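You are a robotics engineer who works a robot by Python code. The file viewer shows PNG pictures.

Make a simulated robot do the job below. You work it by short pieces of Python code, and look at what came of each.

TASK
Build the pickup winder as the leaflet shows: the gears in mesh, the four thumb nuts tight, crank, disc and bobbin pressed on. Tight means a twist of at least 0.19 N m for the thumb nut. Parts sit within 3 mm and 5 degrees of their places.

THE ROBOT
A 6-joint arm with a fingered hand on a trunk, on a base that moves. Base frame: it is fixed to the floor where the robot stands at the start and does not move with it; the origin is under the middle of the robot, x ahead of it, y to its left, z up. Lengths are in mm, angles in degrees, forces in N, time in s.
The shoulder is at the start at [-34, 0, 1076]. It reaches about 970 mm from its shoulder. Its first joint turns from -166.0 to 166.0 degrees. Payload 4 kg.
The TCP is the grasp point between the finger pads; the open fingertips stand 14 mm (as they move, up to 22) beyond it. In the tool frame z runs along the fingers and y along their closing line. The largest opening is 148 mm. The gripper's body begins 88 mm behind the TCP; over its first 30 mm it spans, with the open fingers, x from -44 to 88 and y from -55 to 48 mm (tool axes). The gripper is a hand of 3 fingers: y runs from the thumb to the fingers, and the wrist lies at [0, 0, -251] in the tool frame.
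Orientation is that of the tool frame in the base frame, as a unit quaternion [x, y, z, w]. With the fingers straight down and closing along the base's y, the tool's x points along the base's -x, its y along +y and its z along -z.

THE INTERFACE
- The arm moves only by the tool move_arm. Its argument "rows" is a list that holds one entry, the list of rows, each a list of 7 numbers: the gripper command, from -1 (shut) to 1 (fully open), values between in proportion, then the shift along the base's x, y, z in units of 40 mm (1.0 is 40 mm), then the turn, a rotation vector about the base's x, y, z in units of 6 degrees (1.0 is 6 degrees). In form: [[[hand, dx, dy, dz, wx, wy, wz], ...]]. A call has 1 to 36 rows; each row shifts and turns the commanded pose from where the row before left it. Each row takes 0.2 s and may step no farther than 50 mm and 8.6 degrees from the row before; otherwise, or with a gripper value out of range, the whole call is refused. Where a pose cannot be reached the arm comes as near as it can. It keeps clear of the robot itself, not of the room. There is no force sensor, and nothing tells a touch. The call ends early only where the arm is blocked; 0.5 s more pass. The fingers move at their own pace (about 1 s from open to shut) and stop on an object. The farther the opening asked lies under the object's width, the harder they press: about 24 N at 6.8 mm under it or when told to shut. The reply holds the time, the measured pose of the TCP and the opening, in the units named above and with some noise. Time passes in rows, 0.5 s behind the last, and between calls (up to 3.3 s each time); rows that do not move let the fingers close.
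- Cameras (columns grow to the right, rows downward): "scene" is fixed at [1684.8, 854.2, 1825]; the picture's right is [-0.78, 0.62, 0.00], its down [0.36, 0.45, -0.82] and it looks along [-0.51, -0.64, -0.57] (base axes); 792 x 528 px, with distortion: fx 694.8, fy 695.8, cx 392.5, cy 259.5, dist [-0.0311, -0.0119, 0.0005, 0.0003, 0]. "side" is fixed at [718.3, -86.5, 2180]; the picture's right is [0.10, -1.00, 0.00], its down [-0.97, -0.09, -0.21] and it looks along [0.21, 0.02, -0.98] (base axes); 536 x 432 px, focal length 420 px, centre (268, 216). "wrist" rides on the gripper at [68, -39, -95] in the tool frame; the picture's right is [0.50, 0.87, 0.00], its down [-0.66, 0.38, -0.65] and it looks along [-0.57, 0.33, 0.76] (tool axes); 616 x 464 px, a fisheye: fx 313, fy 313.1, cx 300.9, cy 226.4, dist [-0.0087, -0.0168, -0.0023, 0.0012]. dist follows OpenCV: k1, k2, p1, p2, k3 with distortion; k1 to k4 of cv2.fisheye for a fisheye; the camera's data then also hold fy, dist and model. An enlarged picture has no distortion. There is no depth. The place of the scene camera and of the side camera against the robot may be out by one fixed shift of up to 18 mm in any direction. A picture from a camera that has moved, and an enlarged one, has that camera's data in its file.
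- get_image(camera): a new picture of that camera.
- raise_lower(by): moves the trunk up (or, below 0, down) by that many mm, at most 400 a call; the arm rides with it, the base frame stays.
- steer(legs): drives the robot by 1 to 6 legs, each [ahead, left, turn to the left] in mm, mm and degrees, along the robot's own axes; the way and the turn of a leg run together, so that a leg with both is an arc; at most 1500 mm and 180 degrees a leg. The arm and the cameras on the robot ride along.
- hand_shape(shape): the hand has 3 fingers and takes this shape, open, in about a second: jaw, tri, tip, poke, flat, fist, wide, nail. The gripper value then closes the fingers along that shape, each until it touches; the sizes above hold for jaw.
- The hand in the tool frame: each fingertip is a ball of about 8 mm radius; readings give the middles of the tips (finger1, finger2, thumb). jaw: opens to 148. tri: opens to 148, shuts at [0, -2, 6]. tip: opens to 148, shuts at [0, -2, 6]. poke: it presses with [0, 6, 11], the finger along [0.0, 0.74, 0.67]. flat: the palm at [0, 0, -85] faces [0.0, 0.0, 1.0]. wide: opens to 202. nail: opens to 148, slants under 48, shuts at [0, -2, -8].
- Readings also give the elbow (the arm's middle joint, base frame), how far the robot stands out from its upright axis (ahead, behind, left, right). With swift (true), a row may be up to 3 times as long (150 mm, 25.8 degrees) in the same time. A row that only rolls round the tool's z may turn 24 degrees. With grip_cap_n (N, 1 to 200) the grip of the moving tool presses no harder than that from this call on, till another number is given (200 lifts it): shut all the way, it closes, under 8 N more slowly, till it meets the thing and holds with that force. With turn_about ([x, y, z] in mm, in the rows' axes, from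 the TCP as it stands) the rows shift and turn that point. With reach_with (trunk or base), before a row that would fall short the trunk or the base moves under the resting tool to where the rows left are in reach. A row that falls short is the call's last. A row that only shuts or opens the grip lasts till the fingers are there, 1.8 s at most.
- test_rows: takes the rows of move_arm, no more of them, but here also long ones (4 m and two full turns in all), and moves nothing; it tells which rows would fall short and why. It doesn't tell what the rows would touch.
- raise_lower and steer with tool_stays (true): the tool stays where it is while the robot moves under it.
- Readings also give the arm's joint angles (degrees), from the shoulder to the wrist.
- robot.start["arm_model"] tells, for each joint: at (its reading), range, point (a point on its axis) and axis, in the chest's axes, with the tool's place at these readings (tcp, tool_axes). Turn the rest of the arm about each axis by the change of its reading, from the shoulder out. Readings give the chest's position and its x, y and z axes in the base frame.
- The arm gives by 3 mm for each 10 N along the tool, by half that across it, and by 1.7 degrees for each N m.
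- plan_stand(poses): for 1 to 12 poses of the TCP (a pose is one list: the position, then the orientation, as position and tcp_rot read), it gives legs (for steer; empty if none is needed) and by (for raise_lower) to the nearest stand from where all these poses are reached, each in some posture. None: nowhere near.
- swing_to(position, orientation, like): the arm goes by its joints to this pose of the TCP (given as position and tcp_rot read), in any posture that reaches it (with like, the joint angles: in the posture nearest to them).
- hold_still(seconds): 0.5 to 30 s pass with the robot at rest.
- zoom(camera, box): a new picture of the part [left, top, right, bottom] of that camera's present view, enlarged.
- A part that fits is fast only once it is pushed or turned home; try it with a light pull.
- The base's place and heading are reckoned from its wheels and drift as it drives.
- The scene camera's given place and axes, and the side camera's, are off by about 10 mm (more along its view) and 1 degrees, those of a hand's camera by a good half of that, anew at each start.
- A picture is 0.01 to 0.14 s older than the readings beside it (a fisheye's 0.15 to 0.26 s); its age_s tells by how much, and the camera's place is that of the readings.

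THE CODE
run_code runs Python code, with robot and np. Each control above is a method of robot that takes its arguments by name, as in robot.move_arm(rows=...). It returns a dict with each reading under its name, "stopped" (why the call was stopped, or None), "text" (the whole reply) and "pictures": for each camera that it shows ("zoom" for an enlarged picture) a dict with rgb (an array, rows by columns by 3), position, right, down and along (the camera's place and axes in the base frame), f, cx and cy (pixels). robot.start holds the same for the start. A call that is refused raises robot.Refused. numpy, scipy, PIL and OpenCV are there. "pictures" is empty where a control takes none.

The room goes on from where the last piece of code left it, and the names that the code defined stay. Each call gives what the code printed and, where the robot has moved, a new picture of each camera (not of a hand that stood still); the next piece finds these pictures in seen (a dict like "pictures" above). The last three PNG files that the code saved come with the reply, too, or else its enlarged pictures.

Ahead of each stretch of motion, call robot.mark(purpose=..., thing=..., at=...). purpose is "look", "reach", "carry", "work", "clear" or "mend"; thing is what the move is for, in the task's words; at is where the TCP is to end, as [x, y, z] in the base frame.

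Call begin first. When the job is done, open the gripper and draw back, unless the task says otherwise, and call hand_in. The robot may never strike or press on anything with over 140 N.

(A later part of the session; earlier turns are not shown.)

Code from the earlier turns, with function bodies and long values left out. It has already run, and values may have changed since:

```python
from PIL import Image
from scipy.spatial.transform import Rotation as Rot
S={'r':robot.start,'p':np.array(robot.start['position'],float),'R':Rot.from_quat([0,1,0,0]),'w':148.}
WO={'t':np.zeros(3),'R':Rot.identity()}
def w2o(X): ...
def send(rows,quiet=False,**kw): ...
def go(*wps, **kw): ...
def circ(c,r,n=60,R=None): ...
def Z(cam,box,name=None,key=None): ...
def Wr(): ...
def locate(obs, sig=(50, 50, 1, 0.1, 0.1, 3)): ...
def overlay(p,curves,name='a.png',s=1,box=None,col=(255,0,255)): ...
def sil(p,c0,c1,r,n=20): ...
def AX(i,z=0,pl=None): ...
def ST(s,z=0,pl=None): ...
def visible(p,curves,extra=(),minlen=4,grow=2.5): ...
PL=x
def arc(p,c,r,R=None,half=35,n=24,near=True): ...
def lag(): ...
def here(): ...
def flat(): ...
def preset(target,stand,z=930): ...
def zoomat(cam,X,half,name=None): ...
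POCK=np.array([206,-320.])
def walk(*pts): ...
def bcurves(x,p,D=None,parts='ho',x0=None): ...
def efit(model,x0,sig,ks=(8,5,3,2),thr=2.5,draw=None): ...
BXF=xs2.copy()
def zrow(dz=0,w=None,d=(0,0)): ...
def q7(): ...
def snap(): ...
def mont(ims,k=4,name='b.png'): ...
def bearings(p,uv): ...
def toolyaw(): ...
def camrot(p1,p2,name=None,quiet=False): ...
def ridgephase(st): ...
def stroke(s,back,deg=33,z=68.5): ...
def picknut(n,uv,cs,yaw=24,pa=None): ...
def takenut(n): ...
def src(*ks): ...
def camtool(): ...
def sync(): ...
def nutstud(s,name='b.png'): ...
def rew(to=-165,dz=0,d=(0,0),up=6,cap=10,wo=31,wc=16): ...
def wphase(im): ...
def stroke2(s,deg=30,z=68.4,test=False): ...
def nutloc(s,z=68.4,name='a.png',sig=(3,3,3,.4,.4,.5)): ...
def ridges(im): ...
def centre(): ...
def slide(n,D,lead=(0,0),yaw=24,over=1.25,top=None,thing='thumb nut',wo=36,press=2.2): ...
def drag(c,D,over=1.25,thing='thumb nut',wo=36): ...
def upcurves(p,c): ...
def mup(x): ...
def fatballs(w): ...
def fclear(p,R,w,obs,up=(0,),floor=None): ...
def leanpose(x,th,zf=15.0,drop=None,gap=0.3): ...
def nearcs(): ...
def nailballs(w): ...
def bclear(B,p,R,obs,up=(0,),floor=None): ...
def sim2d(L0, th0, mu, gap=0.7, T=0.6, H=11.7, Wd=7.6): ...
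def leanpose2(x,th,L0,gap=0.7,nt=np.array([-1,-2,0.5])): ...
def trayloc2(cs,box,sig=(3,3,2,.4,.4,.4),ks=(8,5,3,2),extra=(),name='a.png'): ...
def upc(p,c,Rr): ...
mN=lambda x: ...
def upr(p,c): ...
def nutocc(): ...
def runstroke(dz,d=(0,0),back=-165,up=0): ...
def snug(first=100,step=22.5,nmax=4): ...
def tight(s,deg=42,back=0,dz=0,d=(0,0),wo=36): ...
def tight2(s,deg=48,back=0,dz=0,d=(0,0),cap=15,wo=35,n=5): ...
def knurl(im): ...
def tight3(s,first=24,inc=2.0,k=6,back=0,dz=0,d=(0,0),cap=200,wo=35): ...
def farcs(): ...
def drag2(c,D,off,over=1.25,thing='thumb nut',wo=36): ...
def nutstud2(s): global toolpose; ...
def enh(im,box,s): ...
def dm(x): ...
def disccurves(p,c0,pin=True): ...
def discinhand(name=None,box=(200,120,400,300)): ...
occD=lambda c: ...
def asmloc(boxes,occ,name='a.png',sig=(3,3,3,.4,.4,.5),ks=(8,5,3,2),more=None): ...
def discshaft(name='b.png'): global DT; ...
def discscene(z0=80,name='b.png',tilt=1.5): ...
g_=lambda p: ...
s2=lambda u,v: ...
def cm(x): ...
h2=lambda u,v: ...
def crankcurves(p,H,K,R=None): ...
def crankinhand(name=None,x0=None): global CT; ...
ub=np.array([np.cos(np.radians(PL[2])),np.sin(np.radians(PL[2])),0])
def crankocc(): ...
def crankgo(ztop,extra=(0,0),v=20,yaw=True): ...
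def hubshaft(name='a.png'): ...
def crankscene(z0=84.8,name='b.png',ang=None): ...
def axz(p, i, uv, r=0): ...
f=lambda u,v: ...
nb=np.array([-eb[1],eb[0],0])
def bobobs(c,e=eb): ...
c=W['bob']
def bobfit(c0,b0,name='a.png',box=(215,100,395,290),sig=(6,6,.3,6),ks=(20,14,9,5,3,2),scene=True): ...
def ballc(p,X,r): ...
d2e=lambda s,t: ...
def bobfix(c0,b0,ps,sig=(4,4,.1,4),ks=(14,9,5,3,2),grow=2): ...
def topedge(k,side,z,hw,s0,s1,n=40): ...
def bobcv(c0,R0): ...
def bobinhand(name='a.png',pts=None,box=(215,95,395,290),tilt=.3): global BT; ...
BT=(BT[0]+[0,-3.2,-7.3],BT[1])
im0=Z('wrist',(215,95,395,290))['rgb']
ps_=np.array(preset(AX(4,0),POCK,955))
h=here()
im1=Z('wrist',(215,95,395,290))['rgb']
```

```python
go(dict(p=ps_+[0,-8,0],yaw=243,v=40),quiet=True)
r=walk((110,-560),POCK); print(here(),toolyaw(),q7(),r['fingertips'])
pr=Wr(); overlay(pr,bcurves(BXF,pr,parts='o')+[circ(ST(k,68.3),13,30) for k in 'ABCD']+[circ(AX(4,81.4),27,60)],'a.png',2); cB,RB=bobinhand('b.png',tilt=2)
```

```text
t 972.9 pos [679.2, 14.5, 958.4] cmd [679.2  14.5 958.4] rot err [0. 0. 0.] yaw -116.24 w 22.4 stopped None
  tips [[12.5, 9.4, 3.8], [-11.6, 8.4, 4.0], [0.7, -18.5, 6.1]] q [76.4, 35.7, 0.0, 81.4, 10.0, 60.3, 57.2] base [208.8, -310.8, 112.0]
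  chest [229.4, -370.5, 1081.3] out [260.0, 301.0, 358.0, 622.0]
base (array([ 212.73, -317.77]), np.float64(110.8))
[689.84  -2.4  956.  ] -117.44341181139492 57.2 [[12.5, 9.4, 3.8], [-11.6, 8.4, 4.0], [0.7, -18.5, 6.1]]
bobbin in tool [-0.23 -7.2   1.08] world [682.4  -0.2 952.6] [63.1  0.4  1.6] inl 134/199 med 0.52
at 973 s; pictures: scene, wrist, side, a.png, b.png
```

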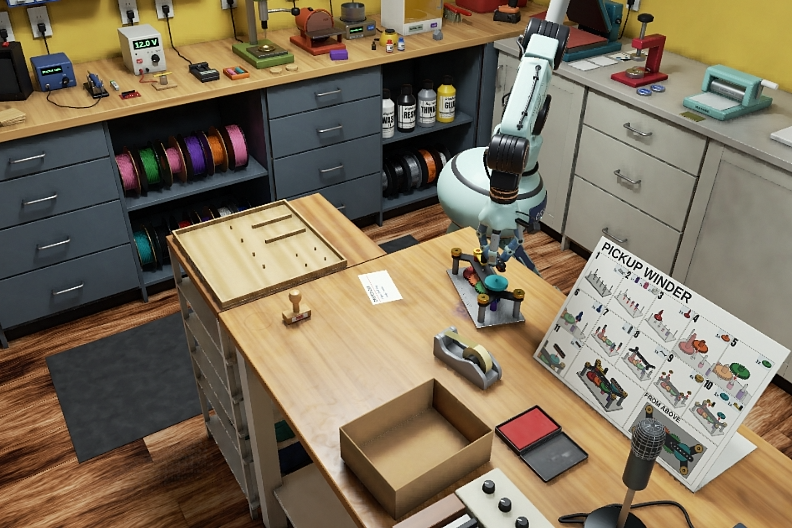

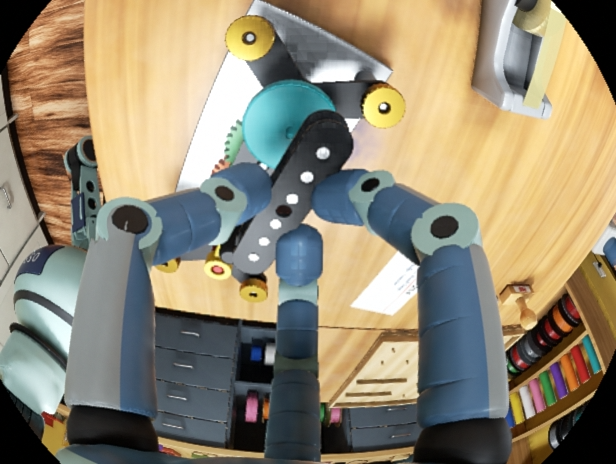

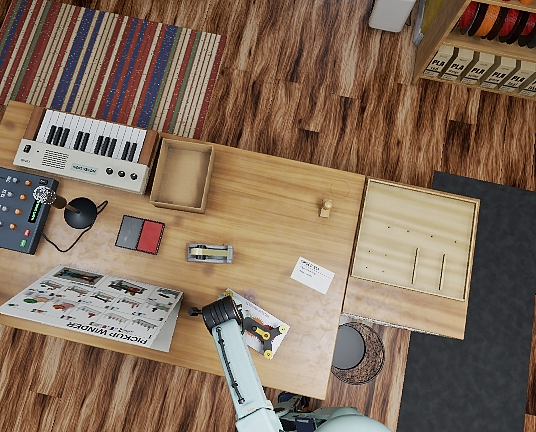

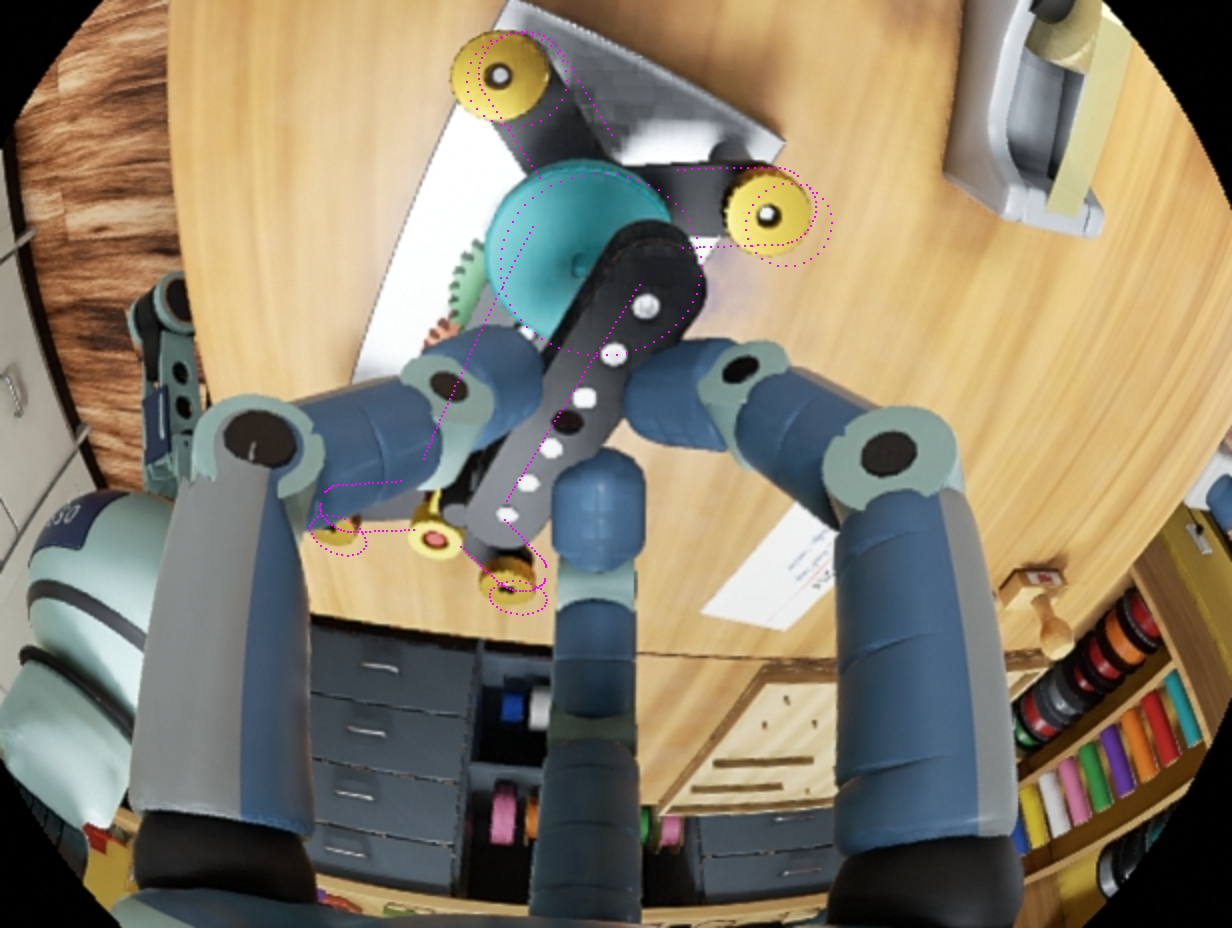

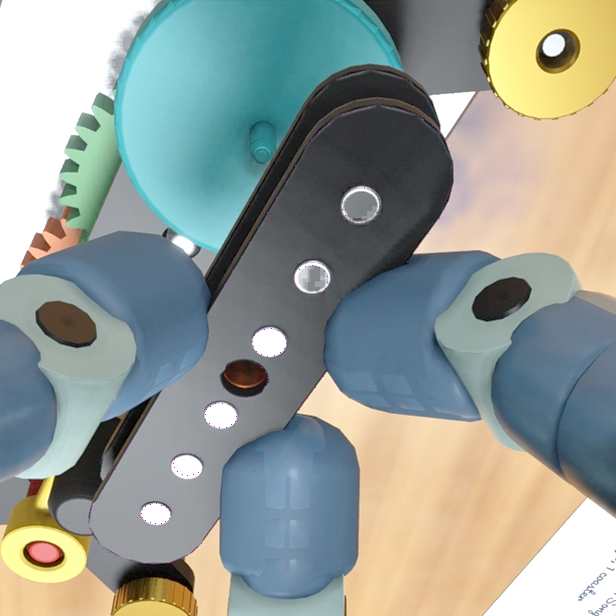

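```python
locate([(pr,ST('D',68.3),h2(499,76)),(pr,ST('C',68.3),h2(768,215)),(pr,ST('A',68.3),h2(506,590)),(pr,AX(1,82),h2(435,540))],sig=(30,30,3,.3,.3,1.5))
def bobocc():
    tt,Rt=camtool(); K=tt+Rt.apply(BT[0]); R=Rt*BT[1]
    return [[*(K+R.apply([x,0,z])),10.5] for x in range(-33,34,6) for z in(-2,-11)]
ckocc=[[*(AX(1,79)),13]]+[[*(AX(1,75)+s*ub),8.5] for s in range(10,48,5)]+[[*(AX(1,z)+41*ub),9] for z in range(80,106,5)]
def bobpin(name='b.png',boxes=((210,10,420,190),),aname=None,zpin=91.9):
    global BT
    asmloc(list(boxes),bobocc()+ckocc+occD(AX(4,81.5)),aname)
    tt,Rt=camtool(); c0=tt+Rt.apply(BT[0]); R0=Rt*BT[1]; pw=Z('wrist',(215,60,395,290)); ps=zoomat('scene',(c0+AX(4,85))/2,20); cD=AX(4,81.4); bo=bobocc()
    LD=[(p,C) for p in(pw,ps) for C in visible(p,[arc(p,cD-[0,0,8.2],26.94,None,70,70),arc(p,cD-[0,0,.6],26.9,None,100,90,near=False)]+sil(p,cD+[0,0,1],cD+[0,0,8],2.5,10),bo+[[*ST(k,63),14] for k in 'CD'],grow=1)]
    xd,qd=efit(lambda x:[(p,C+x) for p,C in LD],[0,0,0],[1,1,.5],ks=(8,5,3,2),thr=1.5)
    L=[(p,R0.inv().apply(C-c0)) for p in(pw,ps) for C in visible(p,bobcv(c0,R0),grow=1)]
    def m(x): Rr=R0*Rot.from_rotvec(np.radians(x[3:])); return [(p,x[:3]+Rr.apply(Q)) for p,Q in L]
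    x,q=efit(m,[*c0,0,0,0],[2,2,2,1.5,1.5,2],ks=(12,8,5,3,2),thr=1.2); R1=R0*Rot.from_rotvec(np.radians(x[3:])); BT=(Rt.inv().apply(x[:3]-tt),Rt.inv()*R1)
    e=x[:3]+R1.apply([0,0,-12.8])-AX(4,zpin)-[xd[0],xd[1],0]
    print('disc off',xd.round(2),qd,'| bobbin in tool',BT[0].round(2),R1.as_euler('ZYX',degrees=True).round(1),q,'\nhole bottom - pin top',e.round(2),'top',x[2]-PL[3])
    if name:
        ims=[]
        for p in(pw,ps): g=dict(p); g['rgb']=np.clip(255*(p['rgb']/240.)**.7,0,255).astype(np.uint8); ims.append(np.array(overlay(g,[C for q_,C in m(x) if q_ is p]+[C+xd for q_,C in LD if q_ is p],None)))
        ims[1]=np.vstack([ims[1],np.zeros((616-ims[1].shape[0],ims[1].shape[1],3),np.uint8)]); Image.fromarray(np.hstack(ims)).save(name)
    return e,R1
e,R1=bobpin(aname='a.png')
```

```text
corr [ 5.02 -0.94  3.61  0.08 -0.07 -0.02] res [[-0.6, -0.2], [0.6, 0.6], [0.4, 0.1], [-0.2, -0.5]]
reloc [ 0.06  0.69  0.05 -0.24  0.16  0.05] inl 360/425 med 0.33 | WO rot [-0.17  0.08 -1.16] tcp world [694.91  -2.65 959.66] odom [679.2, 14.5, 958.4]
disc off [-0.   -0.11 -0.47] inl 180/213 med 0.42 | bobbin in tool [-0.35 -7.09  1.41] [63.   1.   1.5] inl 170/297 med 0.55 
hole bottom - pin top [-1.34 -6.66 39.39] top 144.08242169549567
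at 973 s; pictures: a.png, b.png
```

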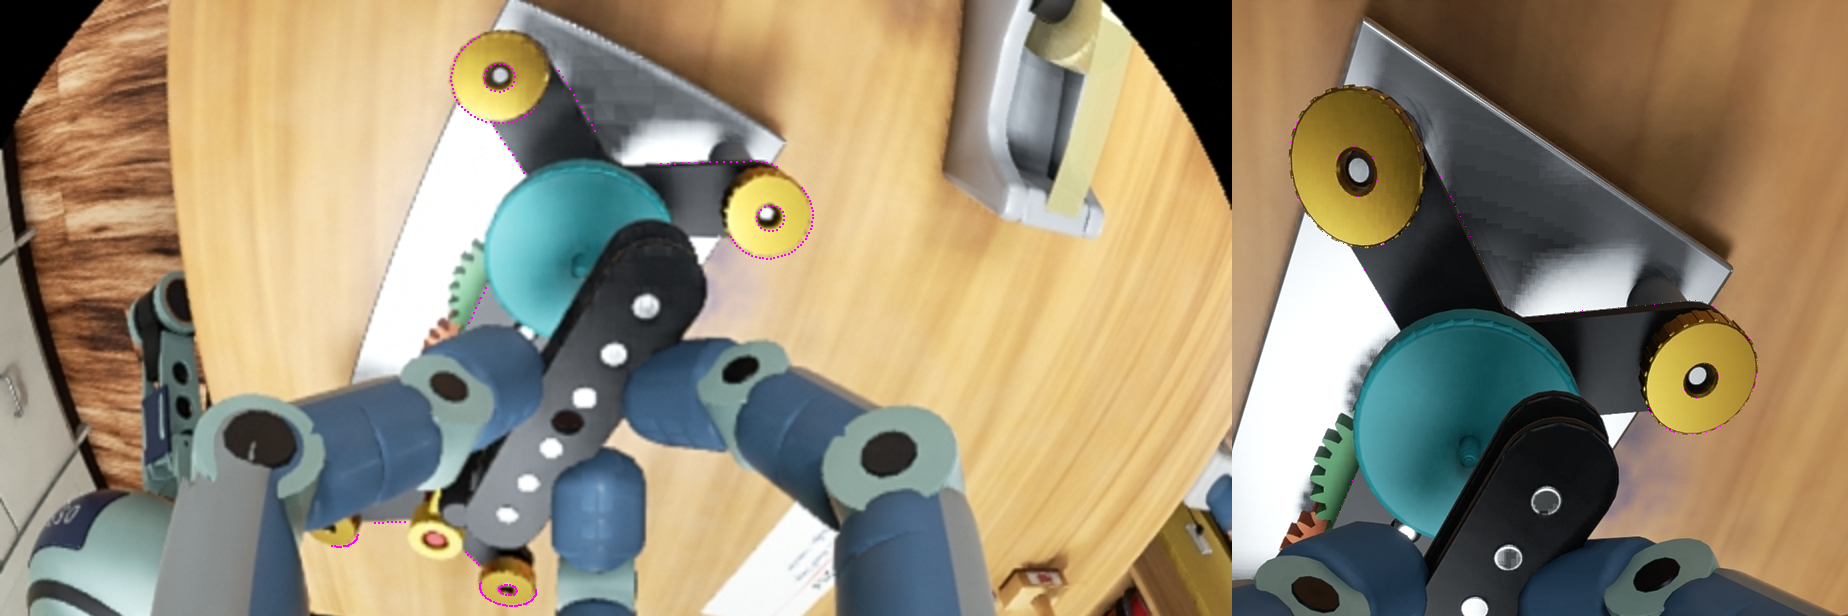

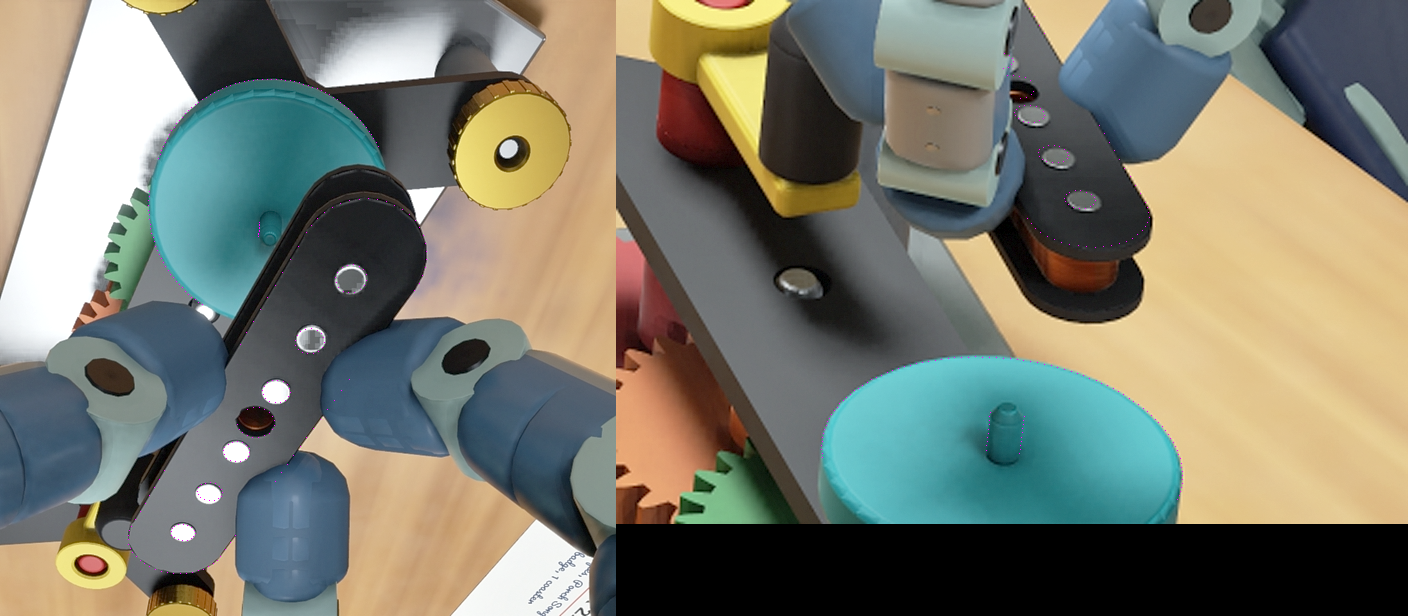

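```python
tt,Rt=camtool(); Rg=Rot.from_euler('z',PL[2],degrees=True); dR=Rot.from_rotvec((Rg*R1.inv()).as_rotvec()*[.7,.7,1]); hb=tt+Rt.apply(BT[0])+R1.apply([0,0,-12.8])
d=-e+[0,0,4]+(hb-tt)-dR.apply(hb-tt); print(d,dR.as_rotvec(degrees=True)); flat()
go(dict(d=d,R=dR*WO['R']*S['R'],v=14),dict(n=3)); e,R1=bobpin()
```

```text
[  1.09   6.77 -35.25] [ 0.17 -1.26  1.34]
t 974.4 pos [679.3, 21.4, 923.5] cmd [680.16  21.29 923.15] rot err [-0.12 -1.01 -0.1 ] yaw -114.99 w 22.4 stopped None
  tips [[12.7, 8.8, 3.7], [-11.6, 8.4, 4.0], [0.7, -18.5, 6.1]] q [75.1, 38.0, 0.0, 83.4, 9.7, 54.7, 56.8] base [208.9, -310.5, 112.0]
reloc [-0.52  1.9  -1.71 -0.2  -0.03 -0.05] inl 313/389 med 0.41 | WO rot [-0.2  -0.03 -1.21] tcp world [694.63   6.15 923.05] odom [679.3, 21.4, 923.5]
disc off [0.15 0.01 0.07] inl 111/159 med 0.32 | bobbin in tool [-0.32 -7.13  1.25] [64.4  0.1  0.3] inl 171/274 med 0.40 
hole bottom - pin top [0.36 1.47 4.12] top 108.82122633837866
at 974 s; pictures: scene, wrist, side, b.png
```

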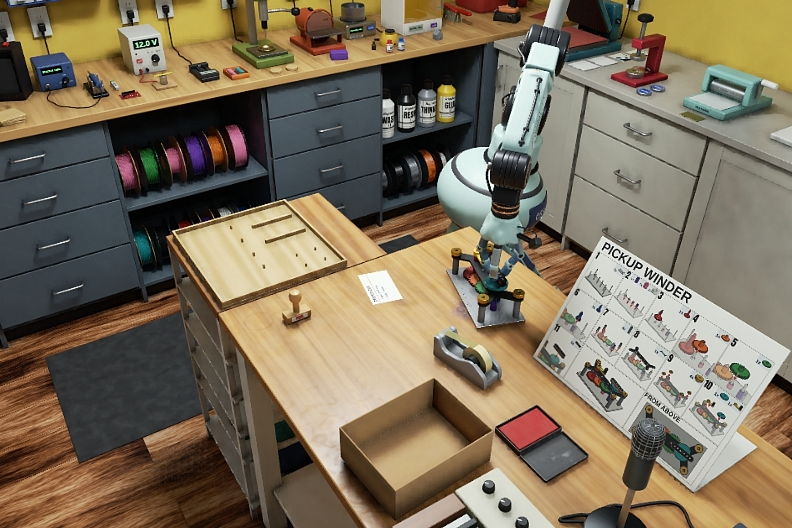

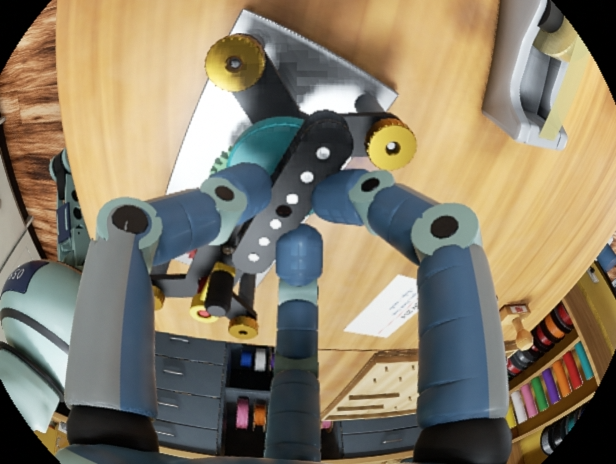

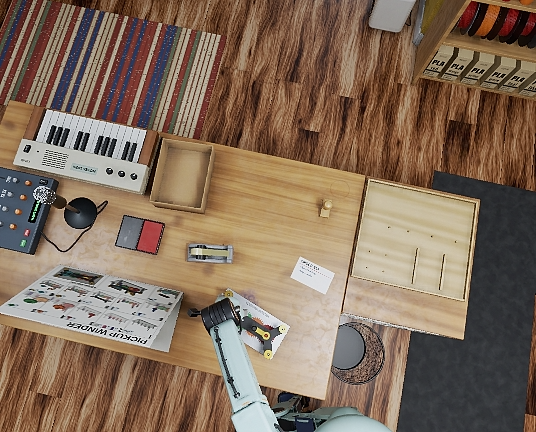

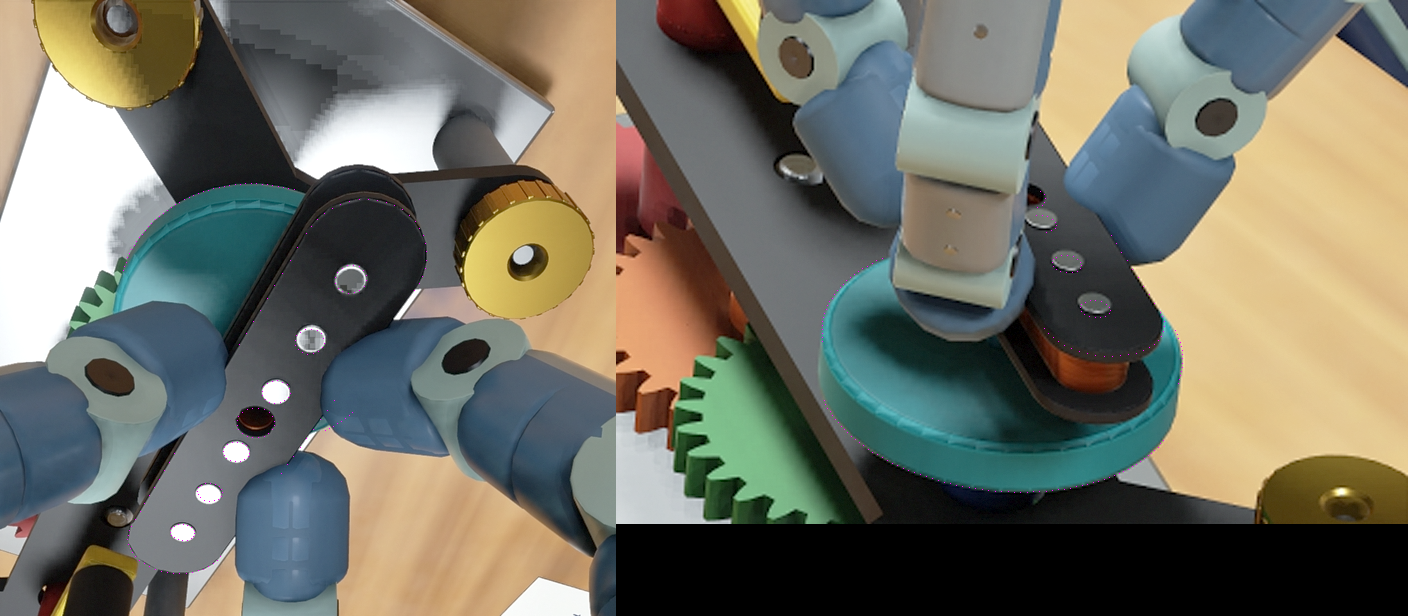

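```python
flat(); go(dict(d=[-0.3,-0.9,-3.2],n=2),dict(n=3)); e,R1=bobpin()
```

```text
t 975.5 pos [679.8, 20.2, 920.3] cmd [679.87  20.39 919.95] rot err [-0.12 -1.01 -0.1 ] yaw -114.99 w 22.4 stopped None
  tips [[12.7, 8.8, 3.7], [-11.6, 8.4, 4.0], [0.7, -18.5, 6.1]] q [75.0, 38.1, 0.0, 83.8, 9.8, 54.1, 56.7] base [208.9, -310.4, 112.0]
reloc [-0.15 -0.62 -0.38 -0.3  -0.    0.03] inl 316/386 med 0.39 | WO rot [-0.3  -0.01 -1.18] tcp world [694.96   4.32 919.47] odom [679.8, 20.2, 920.3]
disc off [0.12 0.06 0.06] inl 110/166 med 0.48 | bobbin in tool [-0.35 -7.13  1.18] [64.5 -0.2 -0.3] inl 174/289 med 0.52 
hole bottom - pin top [-0.34  0.37  0.58] top 105.27665785296324
at 976 s; pictures: scene, wrist, side, b.png
```

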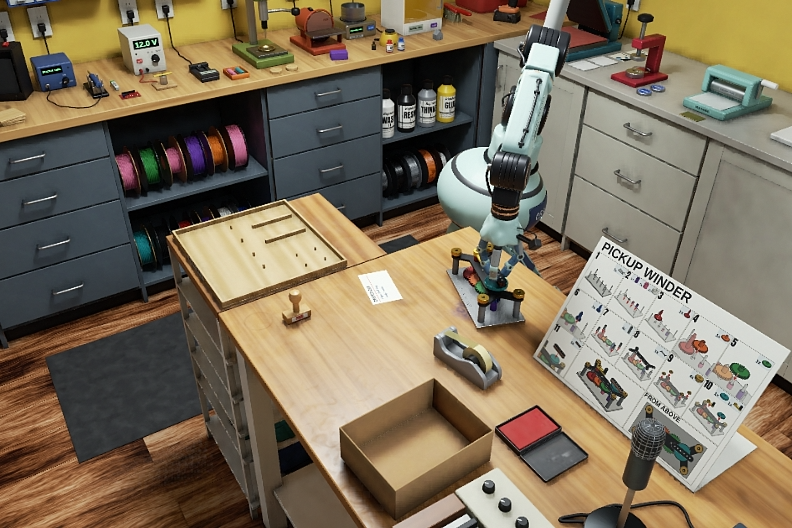

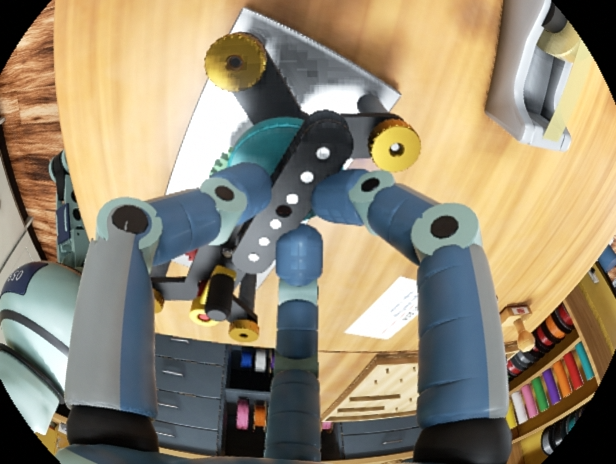

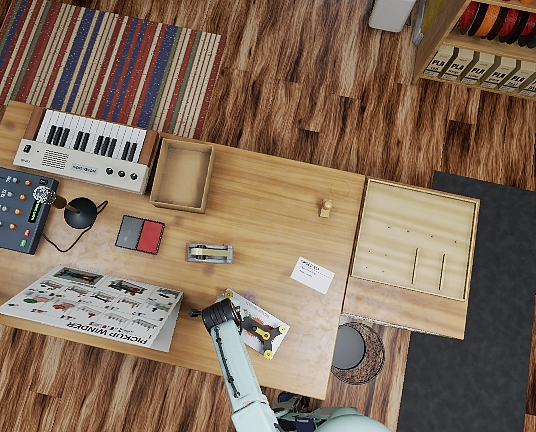

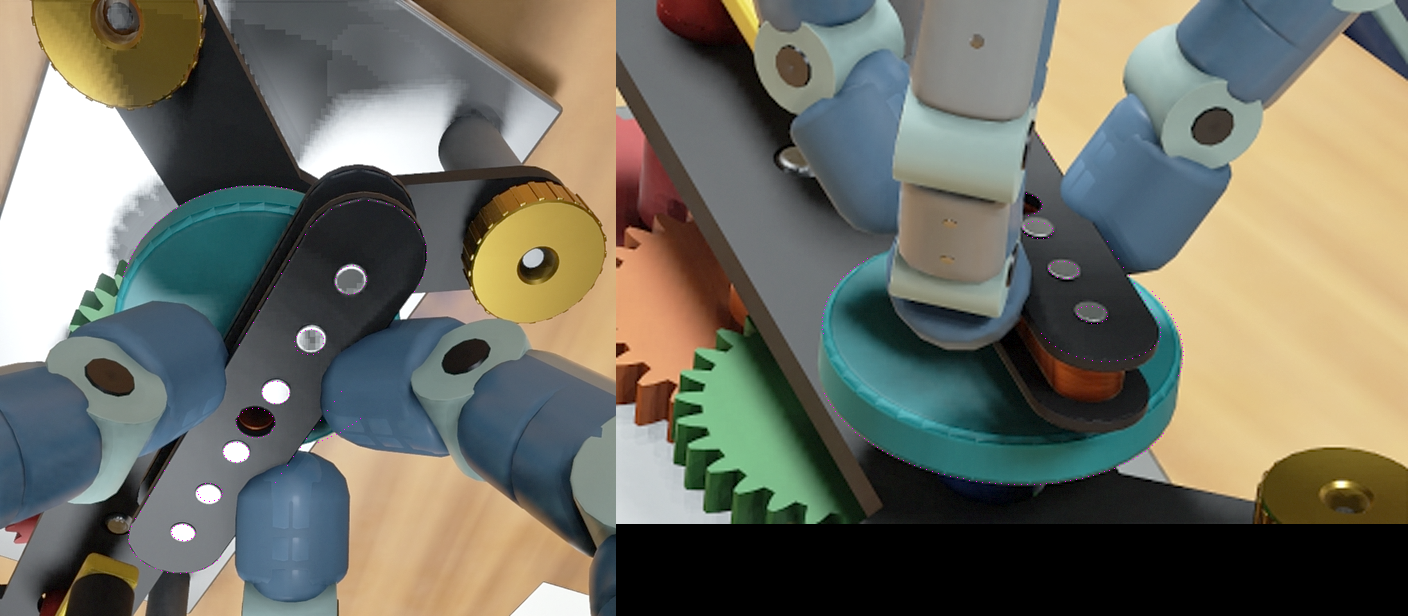

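```python
flat(); go(dict(d=[0.15,0,-5.5],n=3),dict(n=3)); e,R1=bobpin(); print(lag())
```

```text
t 976.8 pos [679.8, 20.4, 914.6] cmd [680.02  20.39 914.45] rot err [-0.12 -1.01 -0.1 ] yaw -114.99 w 22.4 stopped None
  tips [[12.7, 8.8, 3.7], [-11.6, 8.4, 4.0], [0.7, -18.5, 6.1]] q [74.9, 38.6, 0.0, 84.0, 9.8, 53.5, 56.7] base [208.9, -310.4, 112.0]
reloc [-0.19 -0.39  0.66 -0.    0.55 -0.  ] inl 271/363 med 0.43 | WO rot [-0.01  0.55 -1.18] tcp world [694.77   4.13 914.43] odom [679.8, 20.4, 914.6]
disc off [ 0.44 -0.09  0.17] inl 81/137 med 0.24 | bobbin in tool [-0.01 -7.3   0.75] [64.6 -0.3  1.1] inl 185/288 med 0.54 
hole bottom - pin top [-0.3   0.81 -4.75] top 99.9458879913825
[-0.22  0.01  0.15]
at 977 s; pictures: scene, wrist, side, b.png
```

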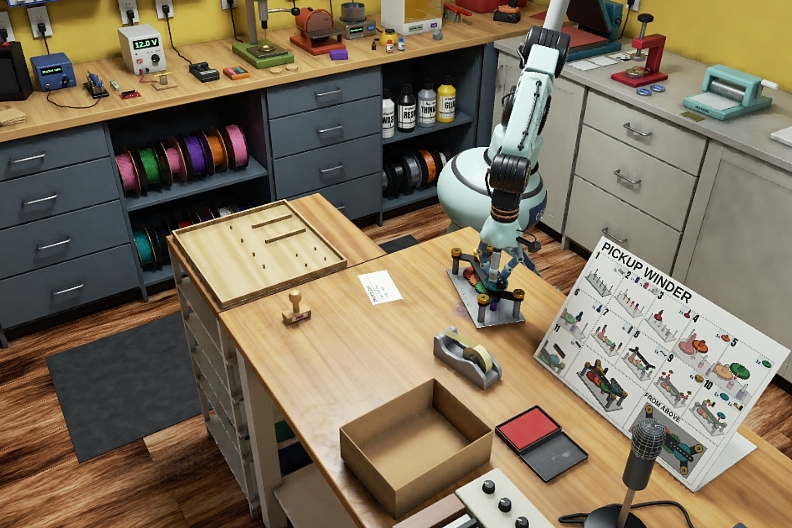

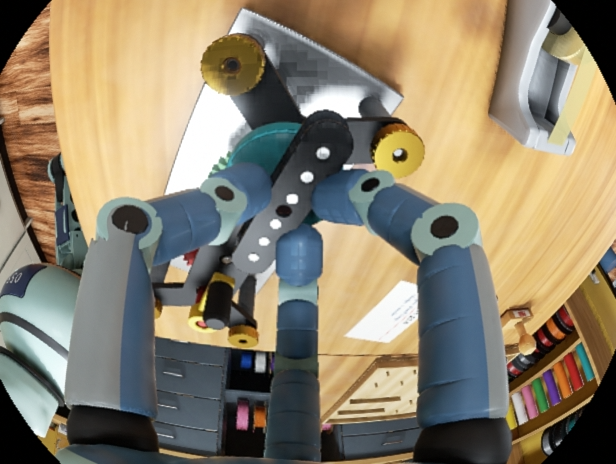

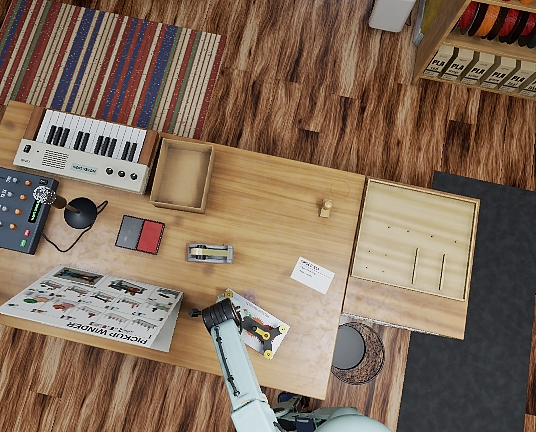

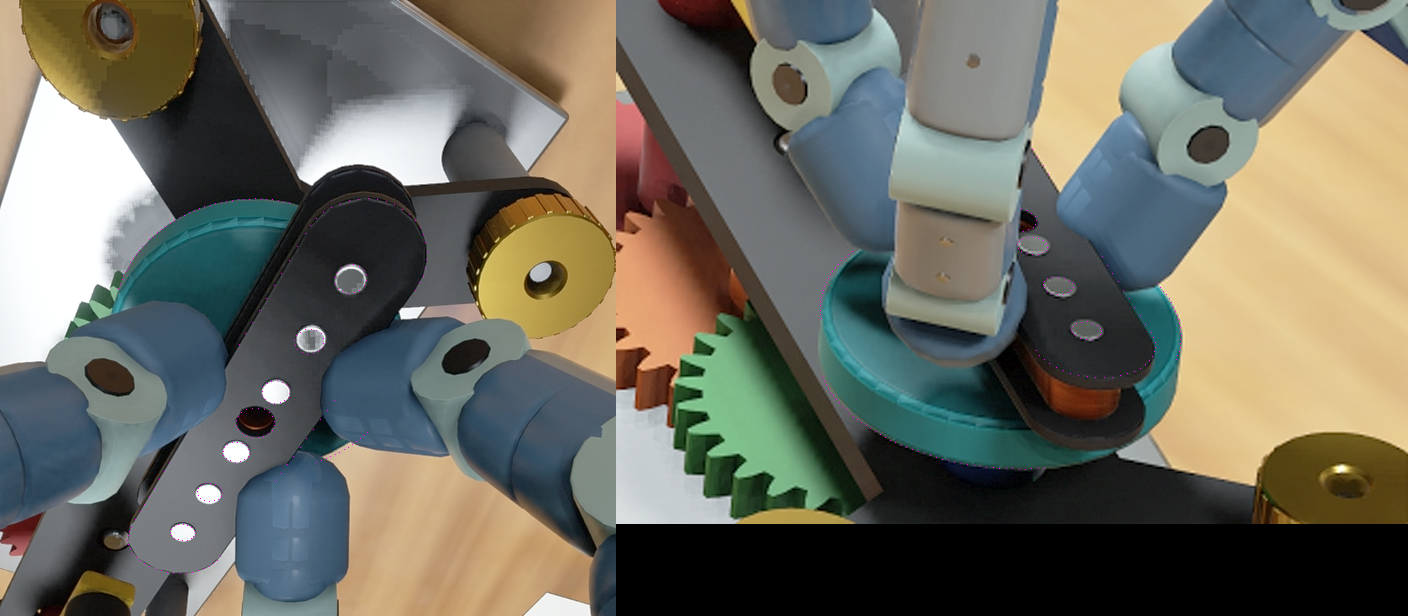

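```python
flat(); go(dict(d=[0.1,0,-5.8],n=3),dict(n=3)); e,R1=bobpin(); print(lag())
```

```text
t 978.1 pos [679.1, 19.3, 908.5] cmd [680.12  20.39 908.65] rot err [-0.12 -1.01 -0.1 ] yaw -114.99 w 22.4 stopped None
  tips [[12.7, 8.8, 3.7], [-11.6, 8.4, 4.0], [0.7, -18.5, 6.1]] q [74.9, 39.0, 0.0, 84.2, 9.9, 52.9, 56.6] base [208.9, -310.4, 112.0]
reloc [-0.76  1.21  0.44 -0.05  0.09  0.  ] inl 293/366 med 0.44 | WO rot [-0.05  0.09 -1.18] tcp world [693.29   4.25 908.77] odom [679.1, 19.3, 908.5]
disc off [ 0.11  0.03 -0.04] inl 84/120 med 0.28 | bobbin in tool [-0.33 -7.13  1.23] [64.5 -0.1 -0.3] inl 176/284 med 0.45 
hole bottom - pin top [ -0.2    0.35 -10.26] top 94.43801644274606
[-1.02 -1.09 -0.15]
at 978 s; pictures: scene, wrist, side, b.png
```

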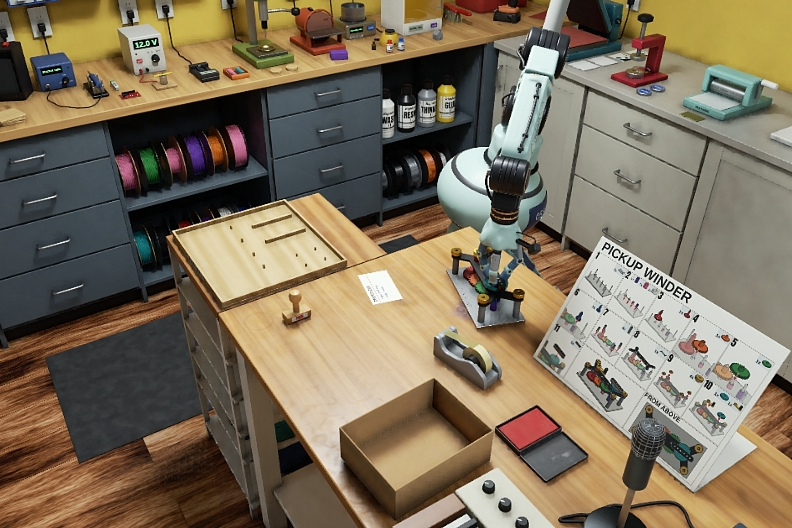

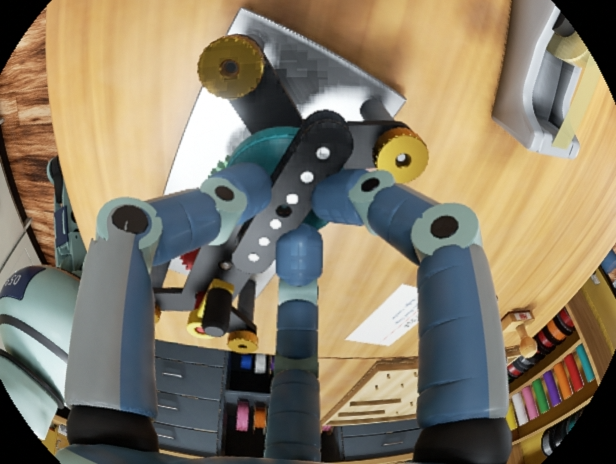

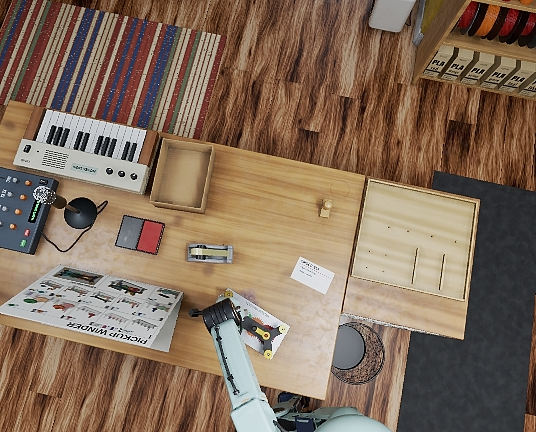

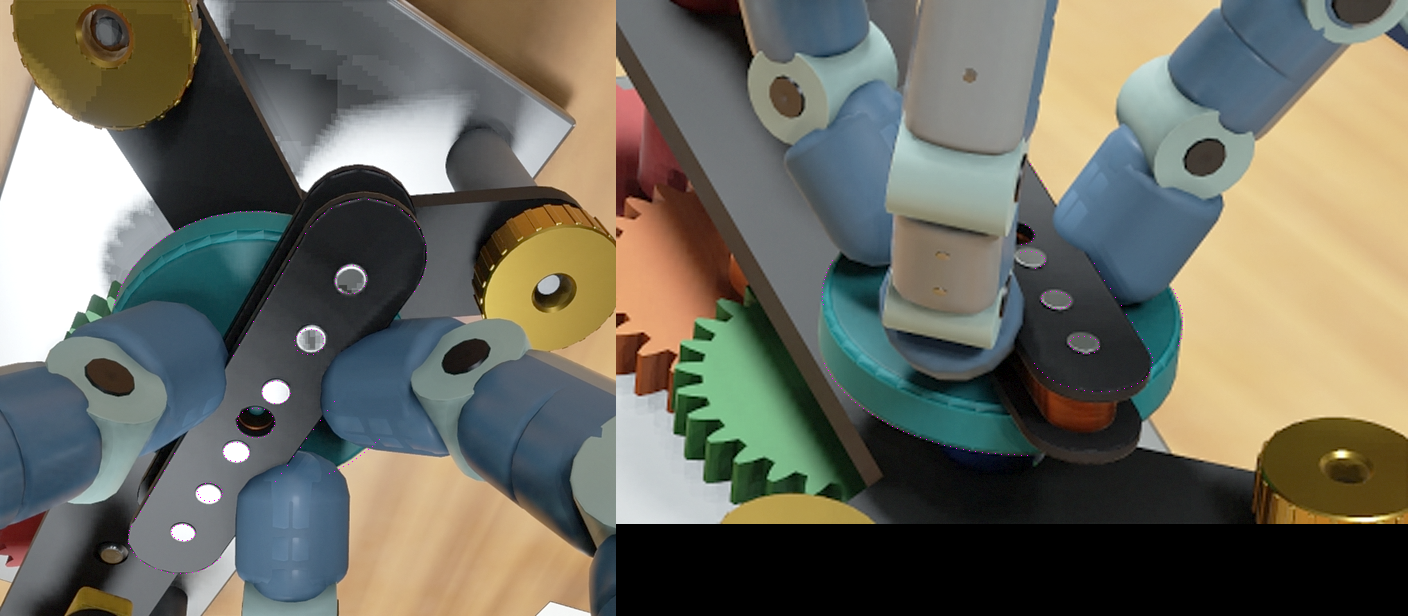

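```python
flat(); go(dict(d=[0,0,-1.5],n=1),dict(n=1),quiet=True); print(lag())
robot.mark(purpose='work',thing='bobbin',at=[float(v) for v in w2o(AX(4,94+14.3))])
send(zrow(1.5,32),quiet=True)
tt,Rt=camtool(); th=Rt.apply([0,-1,0])*[1,1,0]; d=AX(4,0)-1.3*th-centre(); d[2]=0; print(d)
go(dict(d=[0,0,17],n=2),dict(d=d+[0,0,4],w=0,n=3),dict(n=3),grip_cap_n=200)
def bobscene(z0=94.2,b0=None,name='b.png',cams=('scene',),sig=(.4,.4,2,1.5,1.5,8)):
    b0=PL[2] if b0 is None else b0; c0=AX(4,z0); R0=Rot.from_euler('z',b0,degrees=True); ps=[zoomat(k,AX(4,88),20 if k=='scene' else 18) for k in cams]
    L=[(p,R0.inv().apply(C-c0)) for p in ps for C in visible(p,bobcv(c0,R0),grow=1)]
    def m(x): Rr=R0*Rot.from_rotvec(np.radians(x[3:])); return [(p,c0+x[:3]+Rr.apply(Q)) for p,Q in L]
    x,q=efit(m,np.zeros(6),sig,ks=(20,14,9,5,3,2),thr=1.2); print('bobbin top %.2f bearing %.1f (bridge %.1f) roll %.1f pitch %.1f'%(z0+x[2],b0+x[5],PL[2],x[3],x[4]),x[:2].round(2),q)
    if name: Image.fromarray(np.hstack([np.array(overlay(p,[C for q_,C in m(x) if q_ is p],None).resize((int(p['rgb'].shape[1]*524/p['rgb'].shape[0]),524))) for p in ps])).save(name)
    return x
x=bobscene()
bo=[[*(AX(4,z)+s*ub),10.5] for s in range(-33,34,6) for z in(92,84)]
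asmloc([(180,10,450,210)],bo+ckocc+occD(AX(4,81.5)),'a.png'); e=centre()-AX(4,0); print('hand axis - pin',e,e@th)
```

```text
[-1.72  0.61  2.85]
[-2.87  1.85  0.  ]
t 981.4 pos [676.0, 21.3, 930.6] cmd [677.22  22.18 929.65] rot err [-0.06 -1.1  -0.01] yaw -114.89 w 1.8 stopped None
  tips [[6.7, 4.0, 3.4], [-4.6, 4.1, 5.4], [0.1, -6.3, 4.4]] q [75.0, 37.1, 0.0, 83.8, 9.6, 55.1, 57.0] base [208.9, -310.4, 112.0]
bobbin top 95.00 bearing 64.5 (bridge 64.3) roll 1.9 pitch 3.7 [ 0.13 -0.17] inl 45/95 med 0.74
reloc [ 0.93 -1.09  0.04 -0.22  0.15 -0.01] inl 351/440 med 0.37 | WO rot [-0.22  0.15 -1.18] tcp world [691.16   5.23 930.91] odom [676.0, 21.3, 930.6]
hand axis - pin [  1.72  -1.93 116.27] -2.3889174025807995
at 981 s; pictures: scene, wrist, side, b.png, a.png
```

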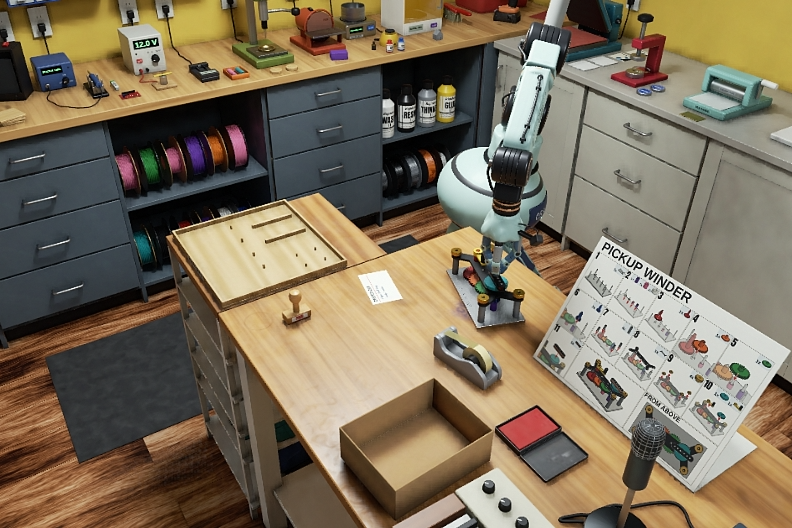

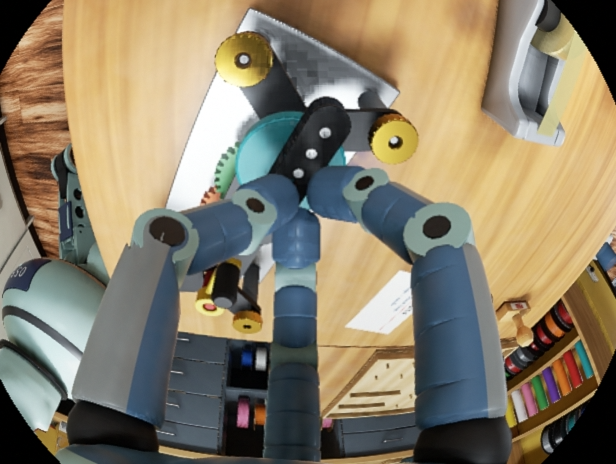

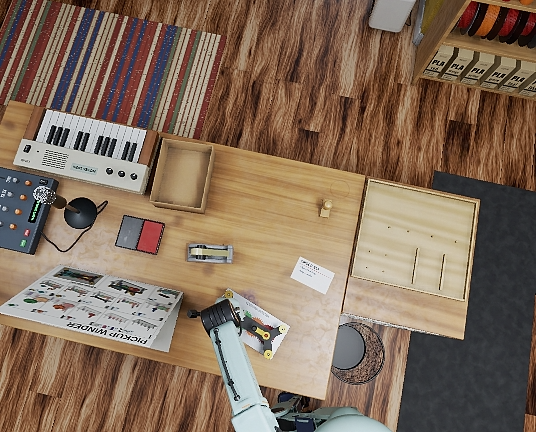

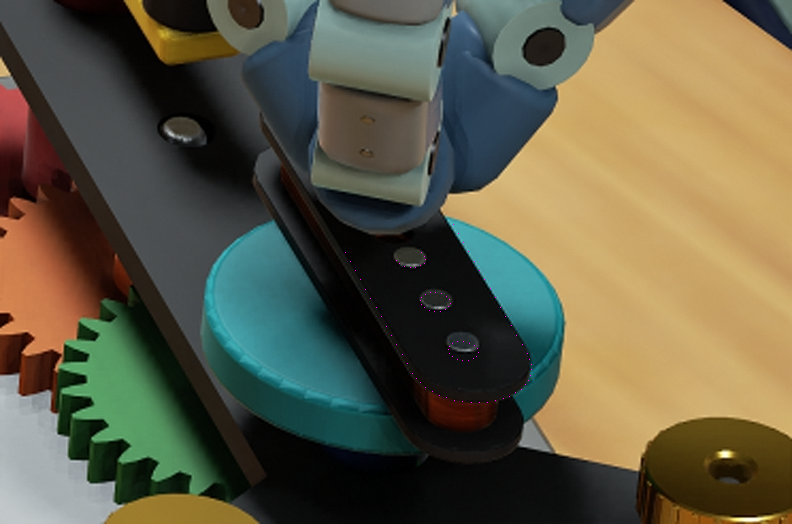

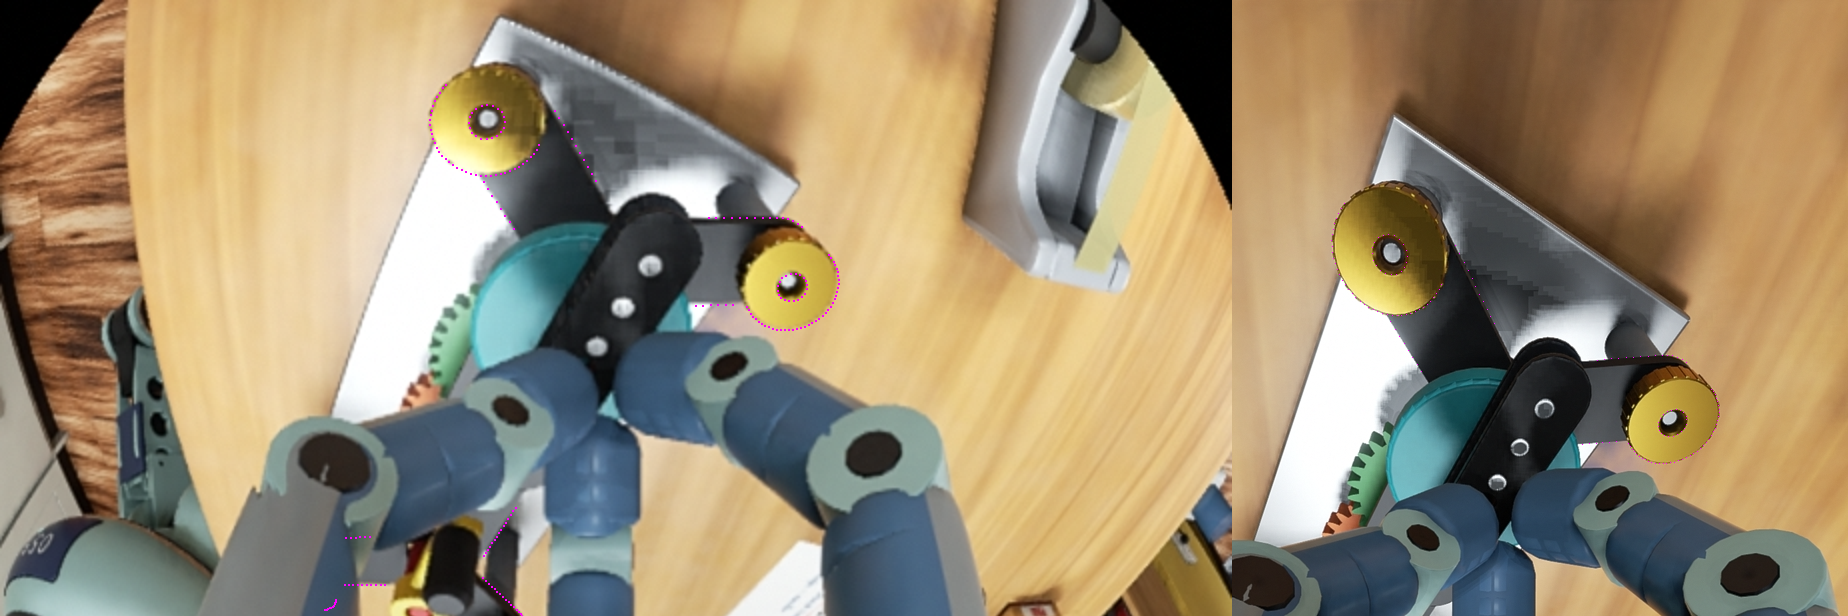

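```python
pb0=zoomat('scene',AX(4,88),20)
flat(); go(dict(d=[-0.6,1.5,-5.5],n=2),dict(d=[0,0.4,-13.5],n=5),dict(n=3)); print(lag(),S['r']['fingertips'])
pb1=zoomat('scene',AX(4,88),20); Image.fromarray(np.hstack([g_(pb0),g_(pb1)])).save('a.png')
```

```text
t 983.5 pos [677.2, 23.5, 920.2] cmd [676.58  24.07 910.65] rot err [-0.1  -1.26 -0.01] yaw -114.89 w 0.0 stopped None
  tips [[5.9, 4.1, 5.0], [-4.0, 3.9, 6.3], [-0.7, -3.6, 5.6]] q [74.6, 38.1, 0.0, 83.7, 9.7, 54.0, 57.2] base [208.9, -310.4, 112.0]
[ 0.62 -0.57  9.55] [[5.9, 4.1, 5.0], [-4.0, 3.9, 6.3], [-0.7, -3.6, 5.6]]
at 984 s; pictures: scene, wrist, side, a.png
```

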